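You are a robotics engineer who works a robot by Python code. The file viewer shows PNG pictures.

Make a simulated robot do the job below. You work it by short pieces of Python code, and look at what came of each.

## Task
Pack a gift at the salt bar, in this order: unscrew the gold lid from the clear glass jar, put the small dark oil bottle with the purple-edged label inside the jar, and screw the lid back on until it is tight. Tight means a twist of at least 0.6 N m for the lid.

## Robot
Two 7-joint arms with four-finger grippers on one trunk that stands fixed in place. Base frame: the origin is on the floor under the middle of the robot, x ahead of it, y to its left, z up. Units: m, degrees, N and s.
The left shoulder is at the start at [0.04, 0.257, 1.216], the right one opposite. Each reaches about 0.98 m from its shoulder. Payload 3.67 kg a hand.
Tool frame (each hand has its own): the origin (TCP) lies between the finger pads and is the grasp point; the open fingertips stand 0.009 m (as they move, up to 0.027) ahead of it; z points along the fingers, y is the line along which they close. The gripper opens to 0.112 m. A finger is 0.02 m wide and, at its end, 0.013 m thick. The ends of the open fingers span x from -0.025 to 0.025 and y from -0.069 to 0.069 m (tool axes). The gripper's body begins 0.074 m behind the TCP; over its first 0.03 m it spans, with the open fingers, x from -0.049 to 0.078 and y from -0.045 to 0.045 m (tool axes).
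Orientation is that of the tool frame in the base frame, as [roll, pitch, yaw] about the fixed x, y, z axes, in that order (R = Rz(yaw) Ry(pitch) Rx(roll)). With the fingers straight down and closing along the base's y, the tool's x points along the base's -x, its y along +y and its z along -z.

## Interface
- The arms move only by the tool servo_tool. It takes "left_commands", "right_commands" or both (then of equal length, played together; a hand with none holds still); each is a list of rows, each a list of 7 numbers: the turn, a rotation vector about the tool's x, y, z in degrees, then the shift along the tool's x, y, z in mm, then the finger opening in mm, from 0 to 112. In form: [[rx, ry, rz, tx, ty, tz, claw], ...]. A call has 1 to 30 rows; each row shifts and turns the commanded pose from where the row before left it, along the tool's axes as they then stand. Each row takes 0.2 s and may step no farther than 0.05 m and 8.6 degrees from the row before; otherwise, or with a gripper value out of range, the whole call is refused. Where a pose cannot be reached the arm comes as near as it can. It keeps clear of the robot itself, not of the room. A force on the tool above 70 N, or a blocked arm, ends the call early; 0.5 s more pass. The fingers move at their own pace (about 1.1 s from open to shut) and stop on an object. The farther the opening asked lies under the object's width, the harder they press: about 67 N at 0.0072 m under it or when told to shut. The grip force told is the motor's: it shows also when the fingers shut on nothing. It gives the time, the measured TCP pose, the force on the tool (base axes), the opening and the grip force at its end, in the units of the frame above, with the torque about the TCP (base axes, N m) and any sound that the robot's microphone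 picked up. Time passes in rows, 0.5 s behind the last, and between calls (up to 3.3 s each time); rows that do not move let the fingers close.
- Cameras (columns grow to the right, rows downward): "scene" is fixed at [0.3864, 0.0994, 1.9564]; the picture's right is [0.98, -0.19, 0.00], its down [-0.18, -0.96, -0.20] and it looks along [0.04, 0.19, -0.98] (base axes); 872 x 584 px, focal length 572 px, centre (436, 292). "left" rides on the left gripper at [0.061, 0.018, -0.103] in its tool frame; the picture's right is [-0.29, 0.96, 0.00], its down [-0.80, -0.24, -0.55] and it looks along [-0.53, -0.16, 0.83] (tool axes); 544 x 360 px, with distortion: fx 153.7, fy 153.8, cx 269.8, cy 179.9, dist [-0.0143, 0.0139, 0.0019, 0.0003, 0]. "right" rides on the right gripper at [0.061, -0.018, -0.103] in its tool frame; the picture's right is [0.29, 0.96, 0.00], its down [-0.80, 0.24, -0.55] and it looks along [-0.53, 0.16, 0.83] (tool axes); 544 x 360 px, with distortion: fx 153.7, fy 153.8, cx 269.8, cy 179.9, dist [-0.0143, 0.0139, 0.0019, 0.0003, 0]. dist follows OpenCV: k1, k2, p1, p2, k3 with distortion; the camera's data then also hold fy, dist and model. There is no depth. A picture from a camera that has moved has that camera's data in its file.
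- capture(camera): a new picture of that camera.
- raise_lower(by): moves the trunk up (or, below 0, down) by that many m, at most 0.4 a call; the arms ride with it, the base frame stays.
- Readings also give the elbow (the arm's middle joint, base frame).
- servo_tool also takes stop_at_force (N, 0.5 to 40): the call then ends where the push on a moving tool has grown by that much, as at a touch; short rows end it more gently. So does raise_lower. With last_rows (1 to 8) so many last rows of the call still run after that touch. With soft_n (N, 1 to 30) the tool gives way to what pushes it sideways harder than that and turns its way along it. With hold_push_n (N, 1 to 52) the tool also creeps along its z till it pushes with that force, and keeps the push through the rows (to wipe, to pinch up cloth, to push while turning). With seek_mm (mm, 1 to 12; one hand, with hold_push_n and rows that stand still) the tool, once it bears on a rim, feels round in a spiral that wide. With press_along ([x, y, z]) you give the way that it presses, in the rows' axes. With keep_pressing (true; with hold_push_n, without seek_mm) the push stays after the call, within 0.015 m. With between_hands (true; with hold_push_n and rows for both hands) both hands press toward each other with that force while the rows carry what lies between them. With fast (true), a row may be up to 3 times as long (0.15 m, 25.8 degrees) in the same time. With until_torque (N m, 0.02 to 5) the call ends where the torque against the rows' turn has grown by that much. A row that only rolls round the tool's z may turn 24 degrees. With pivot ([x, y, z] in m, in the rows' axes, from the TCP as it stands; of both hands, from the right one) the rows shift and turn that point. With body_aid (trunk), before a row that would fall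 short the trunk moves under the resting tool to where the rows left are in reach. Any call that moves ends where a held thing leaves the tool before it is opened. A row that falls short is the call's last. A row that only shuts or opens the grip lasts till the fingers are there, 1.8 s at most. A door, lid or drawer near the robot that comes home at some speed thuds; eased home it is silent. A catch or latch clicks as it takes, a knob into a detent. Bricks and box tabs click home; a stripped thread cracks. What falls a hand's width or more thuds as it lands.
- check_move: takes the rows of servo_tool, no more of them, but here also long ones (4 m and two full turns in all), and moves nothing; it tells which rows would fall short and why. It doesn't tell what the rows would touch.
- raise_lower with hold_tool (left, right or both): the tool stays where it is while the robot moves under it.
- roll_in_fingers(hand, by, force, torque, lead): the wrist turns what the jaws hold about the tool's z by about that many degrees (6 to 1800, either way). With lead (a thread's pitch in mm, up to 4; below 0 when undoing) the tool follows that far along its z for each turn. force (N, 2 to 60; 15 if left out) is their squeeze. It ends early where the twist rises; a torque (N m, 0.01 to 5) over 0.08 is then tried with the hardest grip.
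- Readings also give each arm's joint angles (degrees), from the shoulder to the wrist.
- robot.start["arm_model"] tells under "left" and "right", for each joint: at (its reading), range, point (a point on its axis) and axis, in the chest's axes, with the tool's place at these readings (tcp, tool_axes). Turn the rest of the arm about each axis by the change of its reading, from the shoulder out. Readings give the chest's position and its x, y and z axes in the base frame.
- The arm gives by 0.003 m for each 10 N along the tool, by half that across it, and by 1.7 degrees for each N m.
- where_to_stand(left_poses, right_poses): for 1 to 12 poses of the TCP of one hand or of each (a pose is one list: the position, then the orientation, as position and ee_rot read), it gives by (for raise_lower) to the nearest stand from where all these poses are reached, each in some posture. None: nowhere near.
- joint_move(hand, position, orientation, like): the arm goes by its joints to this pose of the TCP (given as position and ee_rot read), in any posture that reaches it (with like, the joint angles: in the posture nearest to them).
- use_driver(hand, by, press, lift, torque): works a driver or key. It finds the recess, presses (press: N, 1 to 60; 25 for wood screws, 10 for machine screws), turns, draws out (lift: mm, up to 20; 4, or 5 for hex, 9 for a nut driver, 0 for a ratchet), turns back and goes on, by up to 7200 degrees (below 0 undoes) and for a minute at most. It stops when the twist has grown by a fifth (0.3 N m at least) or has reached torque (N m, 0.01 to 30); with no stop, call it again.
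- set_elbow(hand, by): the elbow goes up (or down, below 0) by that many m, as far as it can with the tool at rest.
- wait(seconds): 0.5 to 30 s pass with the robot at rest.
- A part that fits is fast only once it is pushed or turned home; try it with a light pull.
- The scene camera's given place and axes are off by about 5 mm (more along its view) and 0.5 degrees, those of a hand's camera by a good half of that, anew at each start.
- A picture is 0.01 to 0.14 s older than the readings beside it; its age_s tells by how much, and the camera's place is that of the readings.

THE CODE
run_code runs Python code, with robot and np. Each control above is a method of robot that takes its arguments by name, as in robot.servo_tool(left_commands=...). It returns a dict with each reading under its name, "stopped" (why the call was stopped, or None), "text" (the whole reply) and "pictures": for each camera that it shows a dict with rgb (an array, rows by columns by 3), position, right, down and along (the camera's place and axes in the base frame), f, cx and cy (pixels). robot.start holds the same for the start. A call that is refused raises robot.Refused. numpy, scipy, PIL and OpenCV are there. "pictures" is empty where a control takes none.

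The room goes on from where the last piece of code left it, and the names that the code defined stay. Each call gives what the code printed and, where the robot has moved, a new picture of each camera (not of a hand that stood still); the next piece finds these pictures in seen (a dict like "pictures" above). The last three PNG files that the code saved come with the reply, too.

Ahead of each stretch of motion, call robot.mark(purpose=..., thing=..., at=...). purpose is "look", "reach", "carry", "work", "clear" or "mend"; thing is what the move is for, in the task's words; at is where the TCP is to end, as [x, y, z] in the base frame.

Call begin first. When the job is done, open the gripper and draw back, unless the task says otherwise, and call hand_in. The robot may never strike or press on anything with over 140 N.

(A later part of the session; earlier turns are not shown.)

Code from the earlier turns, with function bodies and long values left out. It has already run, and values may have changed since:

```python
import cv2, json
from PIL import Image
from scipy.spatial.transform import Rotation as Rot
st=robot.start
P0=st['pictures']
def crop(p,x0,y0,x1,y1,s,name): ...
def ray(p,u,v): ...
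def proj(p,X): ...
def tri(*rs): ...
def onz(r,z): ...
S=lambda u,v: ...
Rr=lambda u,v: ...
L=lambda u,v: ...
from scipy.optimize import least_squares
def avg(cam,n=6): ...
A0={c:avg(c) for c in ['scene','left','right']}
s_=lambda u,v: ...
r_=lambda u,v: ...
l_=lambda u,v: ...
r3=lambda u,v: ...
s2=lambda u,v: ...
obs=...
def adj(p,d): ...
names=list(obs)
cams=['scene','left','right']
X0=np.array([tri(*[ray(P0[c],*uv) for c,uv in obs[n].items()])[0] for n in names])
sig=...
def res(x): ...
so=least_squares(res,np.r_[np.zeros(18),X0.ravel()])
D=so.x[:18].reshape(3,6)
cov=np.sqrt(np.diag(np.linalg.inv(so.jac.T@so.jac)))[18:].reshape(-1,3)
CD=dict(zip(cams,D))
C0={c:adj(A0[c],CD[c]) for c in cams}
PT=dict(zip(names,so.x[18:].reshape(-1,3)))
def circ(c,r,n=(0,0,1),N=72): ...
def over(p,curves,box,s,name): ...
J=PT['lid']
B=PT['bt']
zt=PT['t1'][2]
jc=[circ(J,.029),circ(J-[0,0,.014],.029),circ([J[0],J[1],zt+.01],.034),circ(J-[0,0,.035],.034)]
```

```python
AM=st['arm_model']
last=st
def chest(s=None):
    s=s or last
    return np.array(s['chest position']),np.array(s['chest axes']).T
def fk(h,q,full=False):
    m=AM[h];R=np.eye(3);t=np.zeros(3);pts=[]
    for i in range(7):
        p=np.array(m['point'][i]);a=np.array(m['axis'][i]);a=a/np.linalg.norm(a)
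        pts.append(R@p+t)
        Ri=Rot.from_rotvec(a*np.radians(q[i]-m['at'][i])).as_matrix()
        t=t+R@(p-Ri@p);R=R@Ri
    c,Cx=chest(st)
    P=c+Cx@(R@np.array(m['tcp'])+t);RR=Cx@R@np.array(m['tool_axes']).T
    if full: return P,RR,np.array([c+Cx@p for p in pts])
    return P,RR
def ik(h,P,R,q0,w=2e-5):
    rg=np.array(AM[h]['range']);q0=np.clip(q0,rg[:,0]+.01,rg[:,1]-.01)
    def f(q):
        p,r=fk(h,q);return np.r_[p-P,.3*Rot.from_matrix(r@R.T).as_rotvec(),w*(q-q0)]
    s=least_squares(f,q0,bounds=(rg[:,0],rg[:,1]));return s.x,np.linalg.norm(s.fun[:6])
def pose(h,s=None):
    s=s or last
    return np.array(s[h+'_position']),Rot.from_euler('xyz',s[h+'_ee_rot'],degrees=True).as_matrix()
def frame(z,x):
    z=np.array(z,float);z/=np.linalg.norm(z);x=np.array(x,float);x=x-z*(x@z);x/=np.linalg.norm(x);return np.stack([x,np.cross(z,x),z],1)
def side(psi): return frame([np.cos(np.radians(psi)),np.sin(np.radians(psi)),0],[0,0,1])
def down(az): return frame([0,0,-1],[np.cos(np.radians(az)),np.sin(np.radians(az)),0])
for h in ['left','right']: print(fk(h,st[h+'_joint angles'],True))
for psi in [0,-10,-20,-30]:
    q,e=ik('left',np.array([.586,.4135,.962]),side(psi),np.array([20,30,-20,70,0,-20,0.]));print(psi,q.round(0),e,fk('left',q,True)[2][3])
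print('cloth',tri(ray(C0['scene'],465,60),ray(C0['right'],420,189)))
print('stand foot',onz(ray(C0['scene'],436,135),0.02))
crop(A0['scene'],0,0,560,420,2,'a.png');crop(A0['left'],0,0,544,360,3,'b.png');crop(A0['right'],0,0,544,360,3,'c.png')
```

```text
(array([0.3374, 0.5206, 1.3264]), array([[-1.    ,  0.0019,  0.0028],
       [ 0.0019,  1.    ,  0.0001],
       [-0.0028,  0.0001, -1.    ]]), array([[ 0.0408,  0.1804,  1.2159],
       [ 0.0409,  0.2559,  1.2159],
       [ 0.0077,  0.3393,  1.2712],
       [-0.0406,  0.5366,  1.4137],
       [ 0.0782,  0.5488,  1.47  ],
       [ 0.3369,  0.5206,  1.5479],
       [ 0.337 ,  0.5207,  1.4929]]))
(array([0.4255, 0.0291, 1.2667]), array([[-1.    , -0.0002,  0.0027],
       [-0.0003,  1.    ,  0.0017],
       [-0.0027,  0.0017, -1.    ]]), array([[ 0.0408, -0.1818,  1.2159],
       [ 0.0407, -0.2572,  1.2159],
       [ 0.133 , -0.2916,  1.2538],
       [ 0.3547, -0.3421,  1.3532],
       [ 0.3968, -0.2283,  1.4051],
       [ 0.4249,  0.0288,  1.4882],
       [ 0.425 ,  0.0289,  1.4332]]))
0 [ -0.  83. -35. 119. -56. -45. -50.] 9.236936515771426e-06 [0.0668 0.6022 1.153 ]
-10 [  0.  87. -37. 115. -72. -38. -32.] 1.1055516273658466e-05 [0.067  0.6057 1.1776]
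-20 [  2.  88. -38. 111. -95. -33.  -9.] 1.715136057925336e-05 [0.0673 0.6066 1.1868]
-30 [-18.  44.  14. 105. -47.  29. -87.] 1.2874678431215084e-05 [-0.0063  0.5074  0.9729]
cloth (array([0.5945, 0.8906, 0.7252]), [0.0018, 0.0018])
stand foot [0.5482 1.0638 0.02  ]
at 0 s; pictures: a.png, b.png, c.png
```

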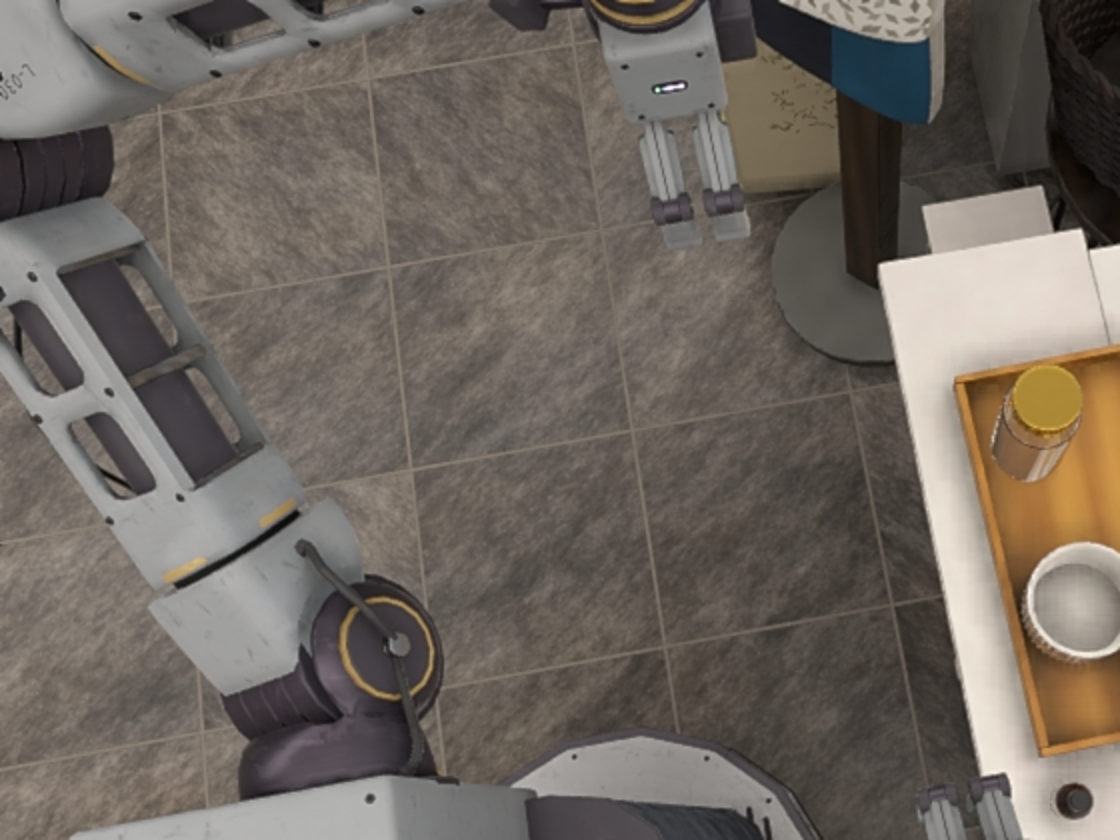

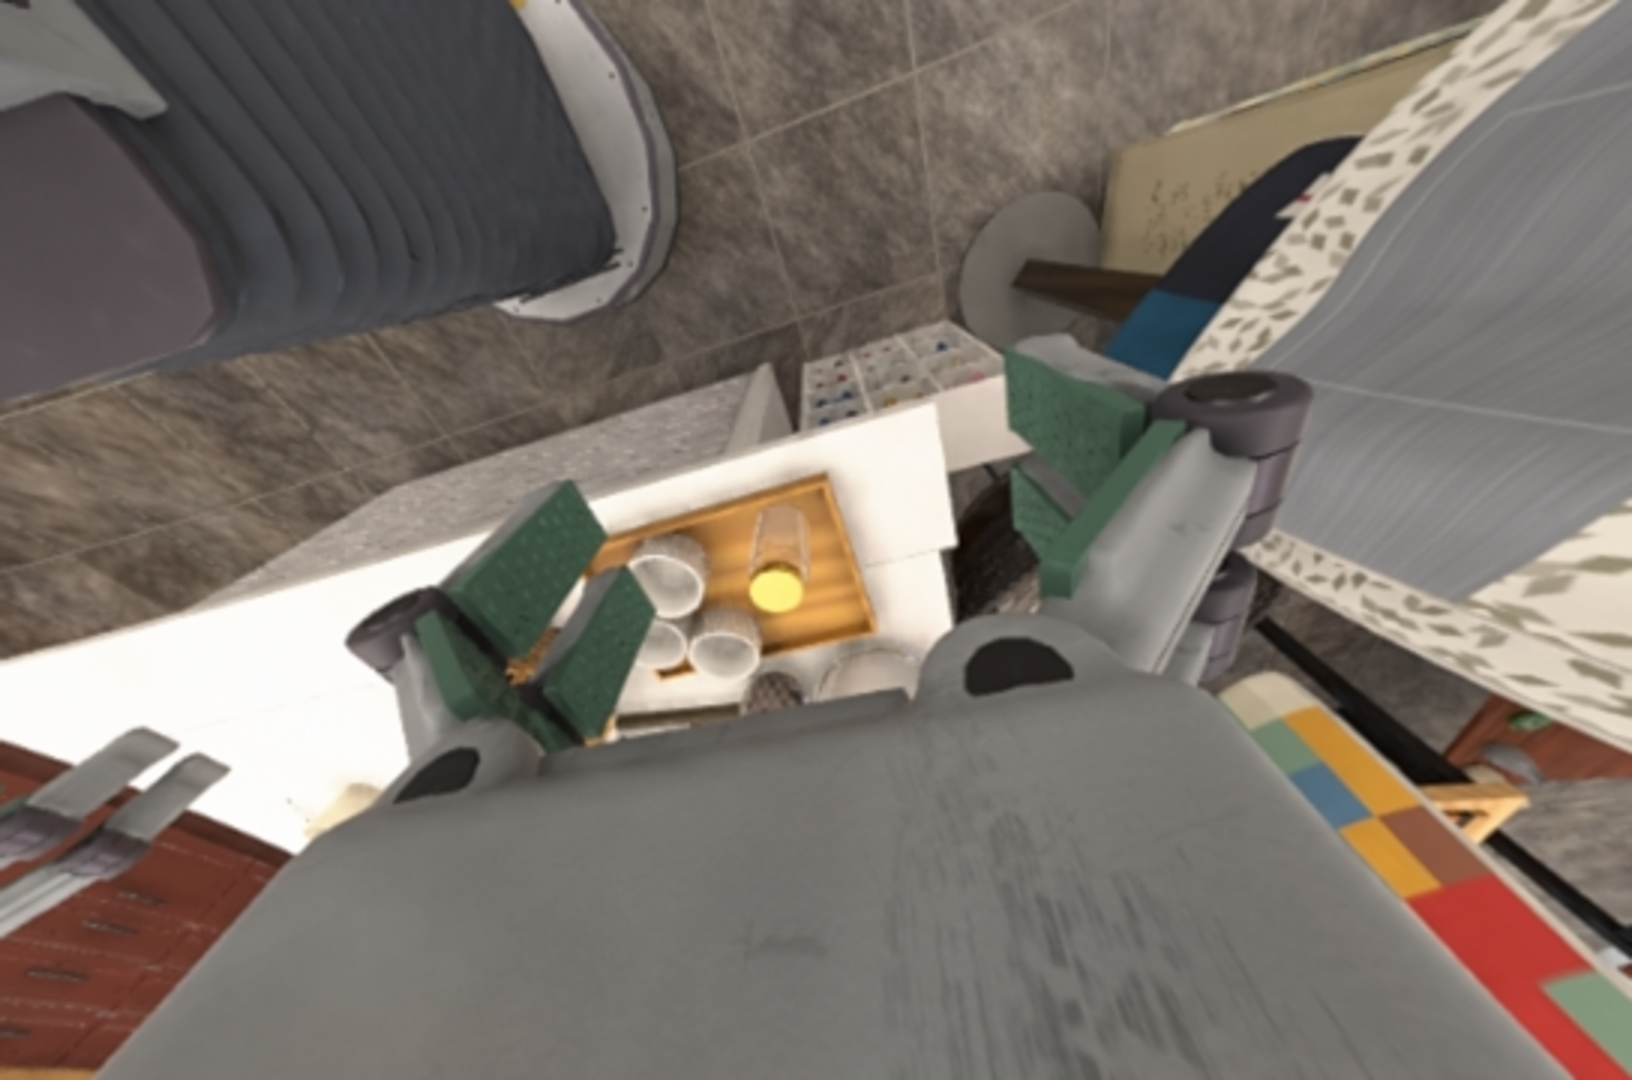

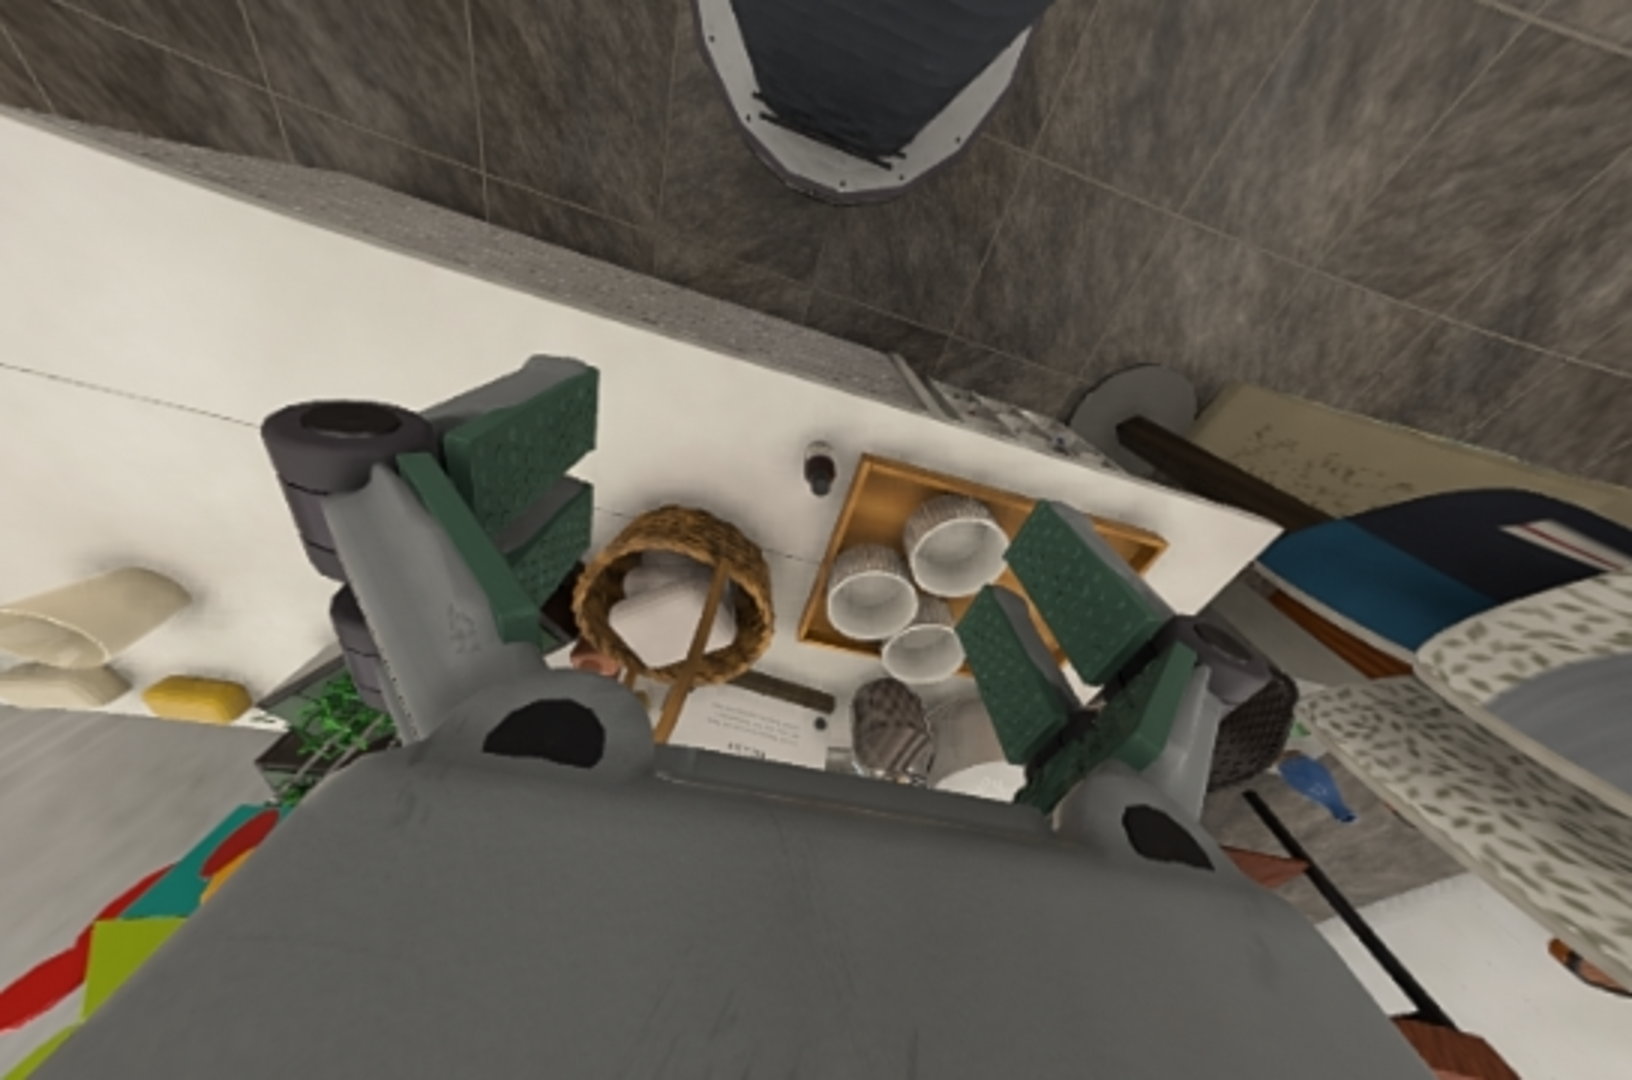

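```python
from scipy.interpolate import CubicSpline, PchipInterpolator
def rows_from(P,R,poses,claws):
    out=[]
    if np.isscalar(claws): claws=[claws]*len(poses)
    for (p,r),c in zip(poses,claws):
        rv=np.degrees(Rot.from_matrix(R.T@r).as_rotvec());t=R.T@(p-P)*1000
        out.append([float(v) for v in [*rv,*t,c]]);P,R=p,r
    return out
def ease(n,a=.25):
    t=np.arange(1,n+1)/n;v=1/(1-a)
    return np.where(t<a,v*t*t/(2*a),np.where(t>1-a,1-v*(1-t)**2/(2*a),v*(t-a/2)))
def bez(pts,s):
    pts=[np.array(p,float) for p in pts]
    while len(pts)>1: pts=[a*(1-s)+b*s for a,b in zip(pts,pts[1:])]
    return pts[0]
Rz=lambda a:Rot.from_rotvec([0,0,np.radians(a)]).as_matrix()
def swingtwist(R0,R1,k=0):
    z0,z1=R0[:,2],R1[:,2];ax=np.cross(z0,z1);n=np.linalg.norm(ax)
    sw=ax/n*np.arctan2(n,z0@z1) if n>1e-9 else np.zeros(3)
    M=(Rot.from_rotvec(sw).as_matrix()@R0).T@R1;tw=np.degrees(np.arctan2(M[1,0],M[0,0]))+360*k
    return (lambda s,s2=None:Rot.from_rotvec(sw*s).as_matrix()@R0@Rz(tw*(s if s2 is None else s2))),tw
def sim(h,poses,q=None,every=3):
    q=np.array(last[h+'_joint angles']) if q is None else q
    for i,(p,r) in enumerate(poses):
        q2,e=ik(h,p,r,q);dq=np.abs(q2-q).max();q=q2
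        if every and (i%every==0 or i==len(poses)-1):
            pts=fk(h,q,True)[2];print(i,q.round(0),'dq %.0f e %.4f'%(dq,e),'tcp',p.round(2),'wr',pts[5].round(2),'el',pts[3].round(2))
    return q
def mx(rows): 
    a=np.array(rows);return np.linalg.norm(a[:,:3],axis=1).max(),np.linalg.norm(a[:,3:6],axis=1).max()
PL,RL=pose('left');PSI=-10
Rg=side(PSI);G=np.array([J[0],J[1],.970]);pre=G-.085*Rg[:,2]+[0,0,.012]
for k in [0,1,-1]:
    f,tw=swingtwist(RL,Rg,k)
    if abs(tw)>200: continue
    ps=[(bez([PL,[.44,.47,1.16],pre+[-.02,0,.05],pre],s),f(s)) for s in ease(30,.15)]
    rows=rows_from(PL,RL,ps,112);print('twist',tw,mx(rows));sim('left',ps)
    print(robot.check_move(left_commands=rows)['text'])
```

```text
twist -169.9826202416706 (np.float64(7.543559840275441), np.float64(21.6272674361784))
0 [  30.  127.   -8.  103.  129. -106.    7.] dq 1 e 0.0000 tcp [0.34 0.52 1.32] wr [0.34 0.52 1.54] el [-0.04  0.54  1.41]
3 [ 34. 127. -13. 108. 128. -96.  19.] dq 6 e 0.0000 tcp [0.36 0.51 1.29] wr [0.34 0.52 1.51] el [-0.05  0.54  1.41]
6 [ 39. 129. -23. 118. 127. -78.  40.] dq 7 e 0.0000 tcp [0.39 0.5  1.24] wr [0.33 0.51 1.45] el [-0.07  0.54  1.4 ]
9 [ 41. 131. -32. 126. 124. -58.  60.] dq 7 e 0.0000 tcp [0.42 0.48 1.19] wr [0.32 0.5  1.38] el [-0.08  0.53  1.4 ]
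12 [ 39. 134. -40. 132. 121. -36.  81.] dq 8 e 0.0000 tcp [0.44 0.46 1.14] wr [0.3  0.49 1.31] el [-0.08  0.52  1.41]
15 [ 28. 137. -44. 137. 119. -10. 100.] dq 10 e 0.0000 tcp [0.46 0.45 1.1 ] wr [0.29 0.48 1.24] el [-0.05  0.51  1.44]
18 [ 18. 135. -47. 138. 128.  13. 105.] dq 6 e 0.0000 tcp [0.47 0.44 1.06] wr [0.29 0.47 1.17] el [-0.01  0.52  1.44]
21 [ 22. 121. -57. 137. 126.  25. 114.] dq 4 e 0.0000 tcp [0.48 0.43 1.03] wr [0.28 0.47 1.1 ] el [-0.    0.57  1.37]
24 [ 25. 111. -66. 132. 114.  37. 134.] dq 8 e 0.0000 tcp [0.49 0.43 1.  ] wr [0.28 0.47 1.04] el [0.01 0.6  1.31]
27 [ 24. 104. -70. 128. 105.  46. 152.] dq 4 e 0.0000 tcp [0.5  0.43 0.98] wr [0.28 0.47 0.99] el [0.03 0.6  1.27]
29 [ 24. 102. -70. 127. 104.  48. 155.] dq 1 e 0.0000 tcp [0.5  0.43 0.98] wr [0.28 0.47 0.98] el [0.03 0.61 1.26]
every row is in reach
twist 190.0173797583294 (np.float64(8.245828422084001), np.float64(21.6272674361784))
0 [  31.  127.   -8.  103.  129. -106.    5.] dq 1 e 0.0000 tcp [0.34 0.52 1.32] wr [0.34 0.52 1.54] el [-0.04  0.54  1.41]
3 [  36.  122.  -12.  108.  125. -100.   -3.] dq 4 e 0.0000 tcp [0.36 0.51 1.29] wr [0.34 0.52 1.51] el [-0.04  0.56  1.38]
6 [ 48. 118. -25. 118. 118. -87. -21.] dq 7 e 0.0000 tcp [0.39 0.5  1.24] wr [0.33 0.51 1.45] el [-0.05  0.57  1.34]
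9 [ 56. 119. -39. 126. 112. -70. -42.] dq 7 e 0.0000 tcp [0.42 0.48 1.19] wr [0.32 0.5  1.38] el [-0.07  0.57  1.32]
12 [ 61. 121. -52. 132. 104. -51. -62.] dq 6 e 0.0000 tcp [0.44 0.46 1.14] wr [0.3  0.49 1.31] el [-0.09  0.57  1.31]
15 [ 60. 122. -63. 137.  91. -32. -78.] dq 6 e 0.0000 tcp [0.46 0.45 1.1 ] wr [0.29 0.48 1.24] el [-0.09  0.57  1.31]
18 [ 64. 119. -78. 138.  59. -17. -79.] dq 13 e 0.0000 tcp [0.47 0.44 1.06] wr [0.29 0.47 1.17] el [-0.09  0.58  1.29]
21 [  90.  117. -110.  137.   19.  -13.  -77.] dq 13 e 0.0000 tcp [0.48 0.43 1.03] wr [0.28 0.47 1.1 ] el [-0.09  0.58  1.21]
24 [ 119.  124. -141.  132.  -11.   -8.  -87.] dq 9 e 0.0000 tcp [0.49 0.43 1.  ] wr [0.28 0.47 1.04] el [-0.11  0.56  1.11]
27 [ 116.  117. -147.  128.  -85.  -19.  -30.] dq 7 e 0.0000 tcp [0.5  0.43 0.98] wr [0.28 0.47 0.99] el [-0.08  0.58  1.13]
29 [ 114.  114. -147.  127.  -88.  -24.  -30.] dq 1 e 0.0000 tcp [0.5  0.43 0.98] wr [0.28 0.47 0.98] el [-0.07  0.58  1.14]
every row is in reach
at 0 s; pictures: scene
```

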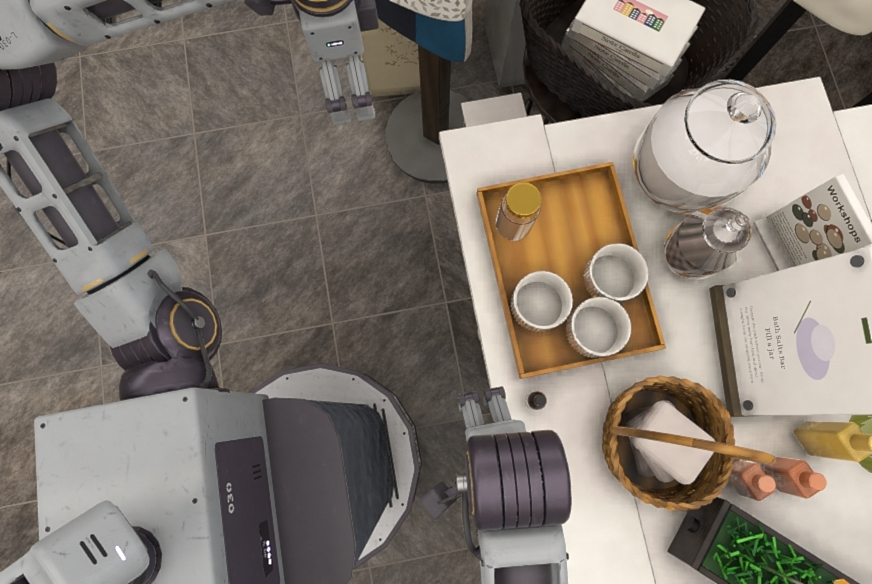

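```python
W=np.array([.52,.18,1.065]);RW=side(-25)
def line(P,R,P1,R1,n,a=.25,k=0):
    f,_=swingtwist(R,R1,k);return [(P+(P1-P)*s,f(s)) for s in ease(n,a)]
def approach(k,bump,n=30):
    f,tw=swingtwist(RL,Rg,k)
    return [(bez([PL,[.46,.52,1.20],pre+[-.01,.04,.06],pre],s),Rz(bump*np.sin(np.pi*s**1.6))@f(s)) for s in ease(n,.12)]
for k,bump in [(0,0),(1,0),(1,18)]:
    ps=approach(k,bump);print('---',k,bump,mx(rows_from(PL,RL,ps,112)))
    rest=line(pre,Rg,G,Rg,4)+line(G,Rg,G+[0,0,.08],Rg,4)+line(G+[0,0,.08],Rg,W,RW,8)+line(W,RW,W,RW@Rz(65),8)
    sim('left',ps+rest,every=4)
    base=ps[1::2]+[(G,Rg),(G+[0,0,.08],Rg),(W,RW)]
    for a in [65,110,-60,-120]:
        print(a,robot.check_move(left_commands=rows_from(PL,RL,base+[(W,RW@Rz(a))],112))['text'])
```

```text
--- 0 0 (np.float64(7.286453482151294), np.float64(18.870810935358236))
0 [  30.  127.   -8.  103.  129. -106.    7.] dq 1 e 0.0000 tcp [0.34 0.52 1.32] wr [0.34 0.52 1.54] el [-0.04  0.54  1.41]
4 [ 35. 127. -16. 109. 128. -90.  26.] dq 6 e 0.0000 tcp [0.38 0.52 1.28] wr [0.34 0.53 1.5 ] el [-0.05  0.54  1.4 ]
8 [ 40. 129. -29. 118. 126. -67.  51.] dq 6 e 0.0000 tcp [0.42 0.51 1.22] wr [0.33 0.53 1.42] el [-0.07  0.54  1.39]
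12 [ 40. 132. -40. 126. 124. -40.  76.] dq 7 e 0.0000 tcp [0.45 0.5  1.16] wr [0.32 0.52 1.33] el [-0.08  0.53  1.4 ]
16 [ 32. 133. -48. 132. 124. -10.  96.] dq 8 e 0.0000 tcp [0.47 0.48 1.1 ] wr [0.3  0.51 1.24] el [-0.06  0.53  1.42]
20 [ 31. 123. -59. 134. 129.  12. 105.] dq 4 e 0.0000 tcp [0.49 0.46 1.05] wr [0.29 0.5  1.14] el [-0.03  0.56  1.37]
24 [ 40. 111. -77. 132. 113.  30. 131.] dq 8 e 0.0000 tcp [0.5  0.44 1.01] wr [0.28 0.48 1.05] el [-0.01  0.6   1.29]
28 [ 40. 102. -84. 127. 103.  45. 154.] dq 3 e 0.0000 tcp [0.5  0.43 0.98] wr [0.28 0.47 0.98] el [0.02 0.61 1.25]
32 [ 43.  91. -81. 118. 108.  40. 149.] dq 4 e 0.0000 tcp [0.57 0.42 0.97] wr [0.35 0.45 0.97] el [0.06 0.61 1.2 ]
36 [ 47.  95. -76. 122. 118.  33. 144.] dq 4 e 0.0000 tcp [0.59 0.41 1.04] wr [0.37 0.45 1.04] el [0.05 0.61 1.22]
40 [ 47.  94. -75. 131. 125.  34. 133.] dq 5 e 0.0000 tcp [0.56 0.34 1.06] wr [0.35 0.39 1.05] el [0.05 0.61 1.22]
44 [ 47.  83. -76. 140. 137.  38. 112.] dq 5 e 0.0000 tcp [0.52 0.19 1.06] wr [0.32 0.28 1.06] el [0.1  0.6  1.17]
48 [ 49.  82. -78. 141. 138.  38.  89.] dq 11 e 0.0000 tcp [0.52 0.18 1.06] wr [0.32 0.27 1.06] el [0.11 0.6  1.17]
52 [ 52.  82. -81. 141. 137.  39.  49.] dq 8 e 0.0000 tcp [0.52 0.18 1.06] wr [0.32 0.27 1.06] el [0.11 0.6  1.17]
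53 [ 53.  82. -81. 141. 137.  39.  47.] dq 3 e 0.0000 tcp [0.52 0.18 1.06] wr [0.32 0.27 1.06] el [0.11 0.6  1.17]
65 every row is in reach
110 every row is in reach
-60 every row is in reach
-120 left hand would fall short: row 19 (row 19: joint 5, 7 at its end (1 is at the shoulder); short by 0.002 m and 9.0 degrees; another posture of the arm reaches the last pose; with body_aid the robot looks for a place from which the rows are in reach)
--- 1 0 (np.float64(7.9647897537848475), np.float64(18.870810935358236))
0 [  30.  127.   -8.  103.  129. -106.    5.] dq 1 e 0.0000 tcp [0.34 0.52 1.32] wr [0.34 0.52 1.54] el [-0.04  0.54  1.41]
4 [ 39. 118. -14. 109. 121. -97. -13.] dq 6 e 0.0000 tcp [0.38 0.52 1.28] wr [0.34 0.53 1.5 ] el [-0.04  0.57  1.36]
8 [ 53. 117. -33. 118. 114. -78. -40.] dq 7 e 0.0000 tcp [0.42 0.51 1.22] wr [0.33 0.53 1.42] el [-0.06  0.58  1.32]
12 [ 61. 119. -51. 126. 107. -54. -68.] dq 7 e 0.0000 tcp [0.45 0.5  1.16] wr [0.32 0.52 1.33] el [-0.08  0.57  1.31]
16 [ 62. 121. -66. 132.  94. -29. -92.] dq 6 e 0.0000 tcp [0.47 0.48 1.1 ] wr [0.3  0.51 1.24] el [-0.09  0.57  1.3 ]
20 [ 76. 117. -92. 134.  50. -12. -91.] dq 14 e 0.0000 tcp [0.49 0.46 1.05] wr [0.29 0.5  1.14] el [-0.09  0.58  1.25]
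24 [ 117.  124. -137.  132.    7.   -7. -101.] dq 9 e 0.0000 tcp [0.5  0.44 1.01] wr [0.28 0.48 1.05] el [-0.1   0.56  1.11]
28 [ 114.  115. -147.  127.  -87.  -23.  -30.] dq 5 e 0.0000 tcp [0.5  0.43 0.98] wr [0.28 0.47 0.98] el [-0.07  0.58  1.14]
32 [ 109.   92. -146.  118.  -72.  -38.  -32.] dq 8 e 0.0000 tcp [0.57 0.42 0.97] wr [0.35 0.45 0.97] el [0.06 0.61 1.19]
36 [ 113.   97. -139.  122.  -62.  -28.  -42.] dq 5 e 0.0000 tcp [0.59 0.41 1.04] wr [0.37 0.45 1.04] el [0.03 0.61 1.18]
40 [ 112.   95. -138.  131.  -54.  -30.  -51.] dq 4 e 0.0000 tcp [0.56 0.34 1.06] wr [0.35 0.39 1.05] el [0.04 0.61 1.19]
44 [ 109.   79. -138.  140.  -46.  -44.  -58.] dq 4 e 0.0000 tcp [0.52 0.19 1.06] wr [0.32 0.28 1.06] el [0.13 0.6  1.22]
48 [ 111.   77. -141.  141.  -45.  -46.  -79.] dq 10 e 0.0000 tcp [0.52 0.18 1.06] wr [0.32 0.27 1.06] el [0.14 0.59 1.23]
52 [ 117.   75. -147.  141.  -46.  -47. -118.] dq 8 e 0.0000 tcp [0.52 0.18 1.06] wr [0.32 0.27 1.06] el [0.15 0.59 1.24]
53 [ 117.   75. -147.  141.  -46.  -47. -121.] dq 3 e 0.0000 tcp [0.52 0.18 1.06] wr [0.32 0.27 1.06] el [0.15 0.59 1.24]
65 every row is in reach
110 every row is in reach
-60 every row is in reach
-120 every row is in reach
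--- 1 18 (np.float64(8.824202491169277), np.float64(18.870810935358232))
0 [  30.  127.   -8.  103.  129. -106.    5.] dq 1 e 0.0000 tcp [0.34 0.52 1.32] wr [0.34 0.52 1.54] el [-0.04  0.54  1.41]
4 [ 39. 119. -14. 109. 121. -96. -11.] dq 5 e 0.0000 tcp [0.38 0.52 1.28] wr [0.34 0.53 1.5 ] el [-0.04  0.57  1.36]
8 [ 52. 118. -32. 119. 112. -77. -32.] dq 6 e 0.0000 tcp [0.42 0.51 1.22] wr [0.33 0.52 1.42] el [-0.06  0.58  1.33]
12 [ 56. 121. -46. 130.  98. -54. -47.] dq 6 e 0.0000 tcp [0.45 0.5  1.16] wr [0.31 0.49 1.33] el [-0.08  0.57  1.32]
16 [ 54. 121. -58. 138.  62. -36. -46.] dq 12 e 0.0000 tcp [0.47 0.48 1.1 ] wr [0.3  0.46 1.24] el [-0.08  0.57  1.32]
20 [ 59. 115. -78. 141.  10. -33. -39.] dq 13 e 0.0000 tcp [0.49 0.46 1.05] wr [0.29 0.44 1.14] el [-0.06  0.59  1.28]
24 [ 62. 108. -96. 136. -43. -35. -32.] dq 13 e 0.0000 tcp [0.5  0.44 1.01] wr [0.28 0.44 1.05] el [-0.03  0.6   1.25]
28 [  59.  102. -101.  127.  -78.  -42.  -27.] dq 4 e 0.0000 tcp [0.5  0.43 0.98] wr [0.28 0.47 0.98] el [0.   0.61 1.23]
32 [ 61.  91. -99. 118. -72. -40. -31.] dq 4 e 0.0000 tcp [0.57 0.42 0.97] wr [0.35 0.45 0.97] el [0.06 0.61 1.2 ]
36 [ 65.  95. -94. 122. -62. -32. -37.] dq 4 e 0.0000 tcp [0.59 0.41 1.04] wr [0.37 0.45 1.04] el [0.04 0.61 1.21]
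40 [ 66.  94. -93. 131. -55. -33. -48.] dq 4 e 0.0000 tcp [0.56 0.34 1.06] wr [0.35 0.39 1.05] el [0.05 0.61 1.21]
44 [ 65.  83. -94. 140. -44. -39. -65.] dq 4 e 0.0000 tcp [0.52 0.19 1.06] wr [0.32 0.28 1.06] el [0.11 0.6  1.18]
48 [ 67.  82. -96. 141. -43. -40. -88.] dq 11 e 0.0000 tcp [0.52 0.18 1.06] wr [0.32 0.27 1.06] el [0.12 0.6  1.18]
52 [  70.   82.  -99.  141.  -43.  -40. -128.] dq 8 e 0.0000 tcp [0.52 0.18 1.06] wr [0.32 0.27 1.06] el [0.12 0.6  1.18]
53 [  70.   82.  -99.  141.  -43.  -40. -131.] dq 3 e 0.0000 tcp [0.52 0.18 1.06] wr [0.32 0.27 1.06] el [0.12 0.6  1.18]
65 every row is in reach
110 every row is in reach
-60 every row is in reach
-120 every row is in reach
at 0 s; pictures: scene
```

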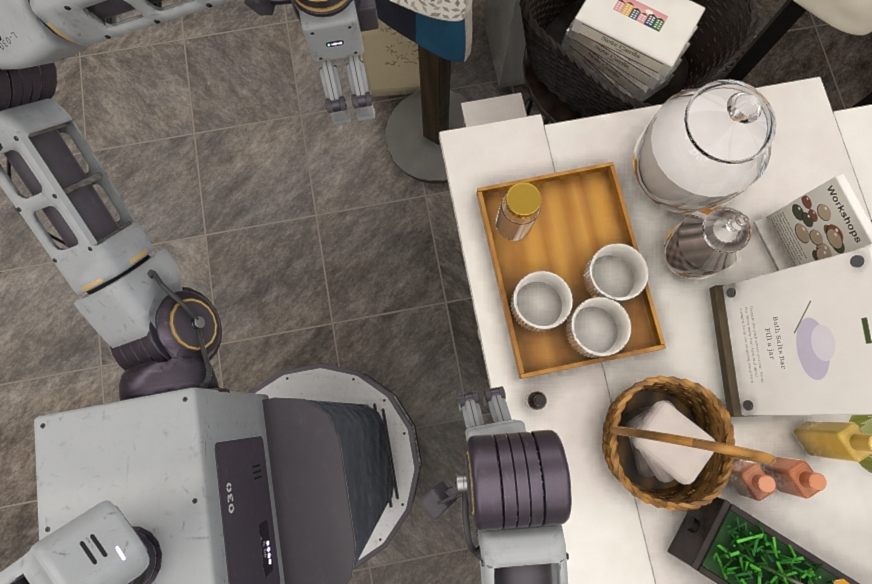

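```python
def show(r):
    print('stopped:',r['stopped'],'t',r['time_s'])
    for h in ['left','right']:
        print(h,r[h+'_position'],r[h+'_ee_rot'],'F',r[h+'_contact_force'],'T',r[h+'_torque'],'w',r[h+'_width'],'g',r[h+'_grasp_force'],'q',r[h+'_joint angles'])
    print('chest',r['chest position'])
    for k in r:
        if k not in st: print(k,':',r[k])
CMD={'left':pose('left'),'right':pose('right')}
HIST=[]
def go(left=None,right=None,lc=None,rc=None,**kw):
    global last
    a={}
    if left is not None: a['left_commands']=rows_from(*CMD['left'],left,lc)
    if right is not None: a['right_commands']=rows_from(*CMD['right'],right,rc)
    r=robot.servo_tool(**a,**kw);last=r;HIST.append(r)
    for h,ps in (('left',left),('right',right)):
        if ps is not None:
            p,R=pose(h);print(h,'err mm',((p-ps[-1][0])*1000).round(1),'deg',np.degrees(Rot.from_matrix(R@ps[-1][1].T).as_rotvec()).round(2))
            CMD[h]=pose(h) if r['stopped'] else ps[-1]
    show(r);return r
ps=approach(0,0,28);print(mx(rows_from(PL,RL,ps,112)))
robot.mark(purpose='reach',thing='clear glass jar',at=[float(v) for v in G])
r=go(left=ps,lc=112);print(r['text'])
```

```text
(np.float64(7.806781026707257), np.float64(20.127488963405664))
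left err mm [ 0.3 -1.1  0.4] deg [ 0.01 -0.1   0.  ]
stopped: None t 6.0
left [0.5023, 0.4272, 0.9824] [-15.0, -89.9, -175.0] F [0.6, 0.7, -0.2] T [-0.02, 0.0, 0.01] w 0.1119 g 0.1 q [36.5, 102.0, -81.3, 127.4, 103.0, 46.3, 154.0]
right [0.4287, 0.0324, 1.2649] [-179.9, -0.1, 180.0] F [-0.5, 0.0, -0.2] T [-0.02, 0.0, -0.03] w 0.112 g 0.0 q [112.3, 18.9, -75.8, 96.1, -65.6, 107.8, -96.2]
chest [0.005, 0.0018, 1.2148]
left joints allow a turn about the tool's z of : [320.0, -10.0]
time_s: 6.0
left_position: [0.5023, 0.4272, 0.9824]
left_ee_rot: [-15.0, -89.9, -175.0]
left_contact_force: [0.6, 0.7, -0.2]
left_torque: [-0.02, 0.0, 0.01]
left_width: 0.1119
left_grasp_force: 0.1
left_joint angles: [36.5, 102.0, -81.3, 127.4, 103.0, 46.3, 154.0]
left_elbow: [0.0172, 0.6071, 1.2537]
right_position: [0.4287, 0.0324, 1.2649]
right_ee_rot: [-179.9, -0.1, 180.0]
right_contact_force: [-0.5, 0.0, -0.2]
right_torque: [-0.02, 0.0, -0.03]
right_width: 0.112
right_grasp_force: 0.0
right_joint angles: [112.3, 18.9, -75.8, 96.1, -65.6, 107.8, -96.2]
right_elbow: [0.3558, -0.3404, 1.3536]
left joints allow a turn about the tool's z of: [320.0, -10.0]
trunk travel left (down, up): [-0.337, 0.177]
chest position: [0.005, 0.0018, 1.2148]
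chest axes: [[1.0, 0.0, -0.0035], [0.0, 1.0, -0.002], [0.0035, 0.002, 1.0]]
at 6 s; pictures: scene, left
```

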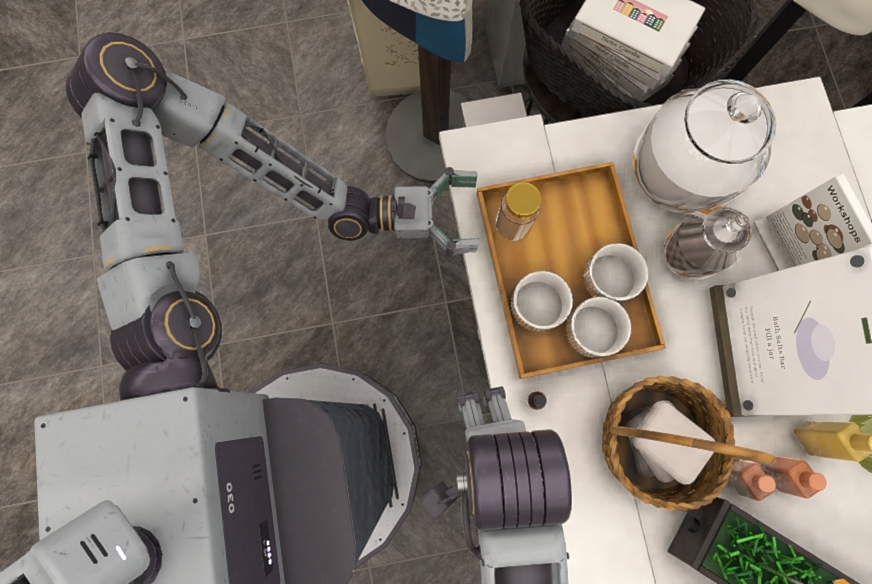

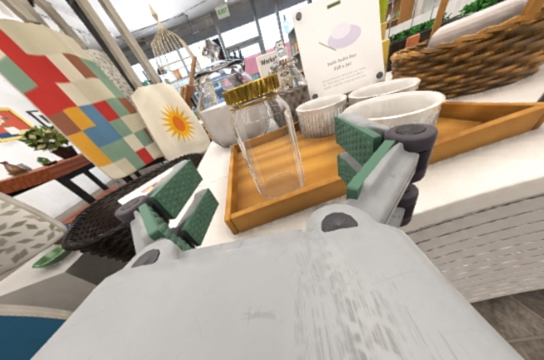

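```python
A1={c:avg(c) for c in ['scene','left','right']};S1=last
C1={c:adj(A1[c],CD[c]) for c in cams}
tray=np.array([PT[n] for n in ['c1','c2','c4','c3','c1']])
def pads(h,s=None,tip=None,L=.039):
    s=s or last;P,R=pose(h,s);w=s[h+'_width']/2;out=[]
    tip=.009 if tip is None else tip
    for sy in (-1,1):
        for xa,xb in ((.005,.025),(-.025,-.005)):
            out.append(P+np.array([[xa,sy*w,tip-L],[xa,sy*w,tip],[xb,sy*w,tip],[xb,sy*w,tip-L]])@R.T)
    return out
over(C1['left'],jc+[tray],(200,60,340,240),7,'a.png')
over(C1['left'],pads('left'),(130,100,410,260),6,'b.png')
over(C1['scene'],pads('left'),(390,150,550,270),9,'c.png')
```

```text
at 6 s; pictures: a.png, b.png, c.png
```

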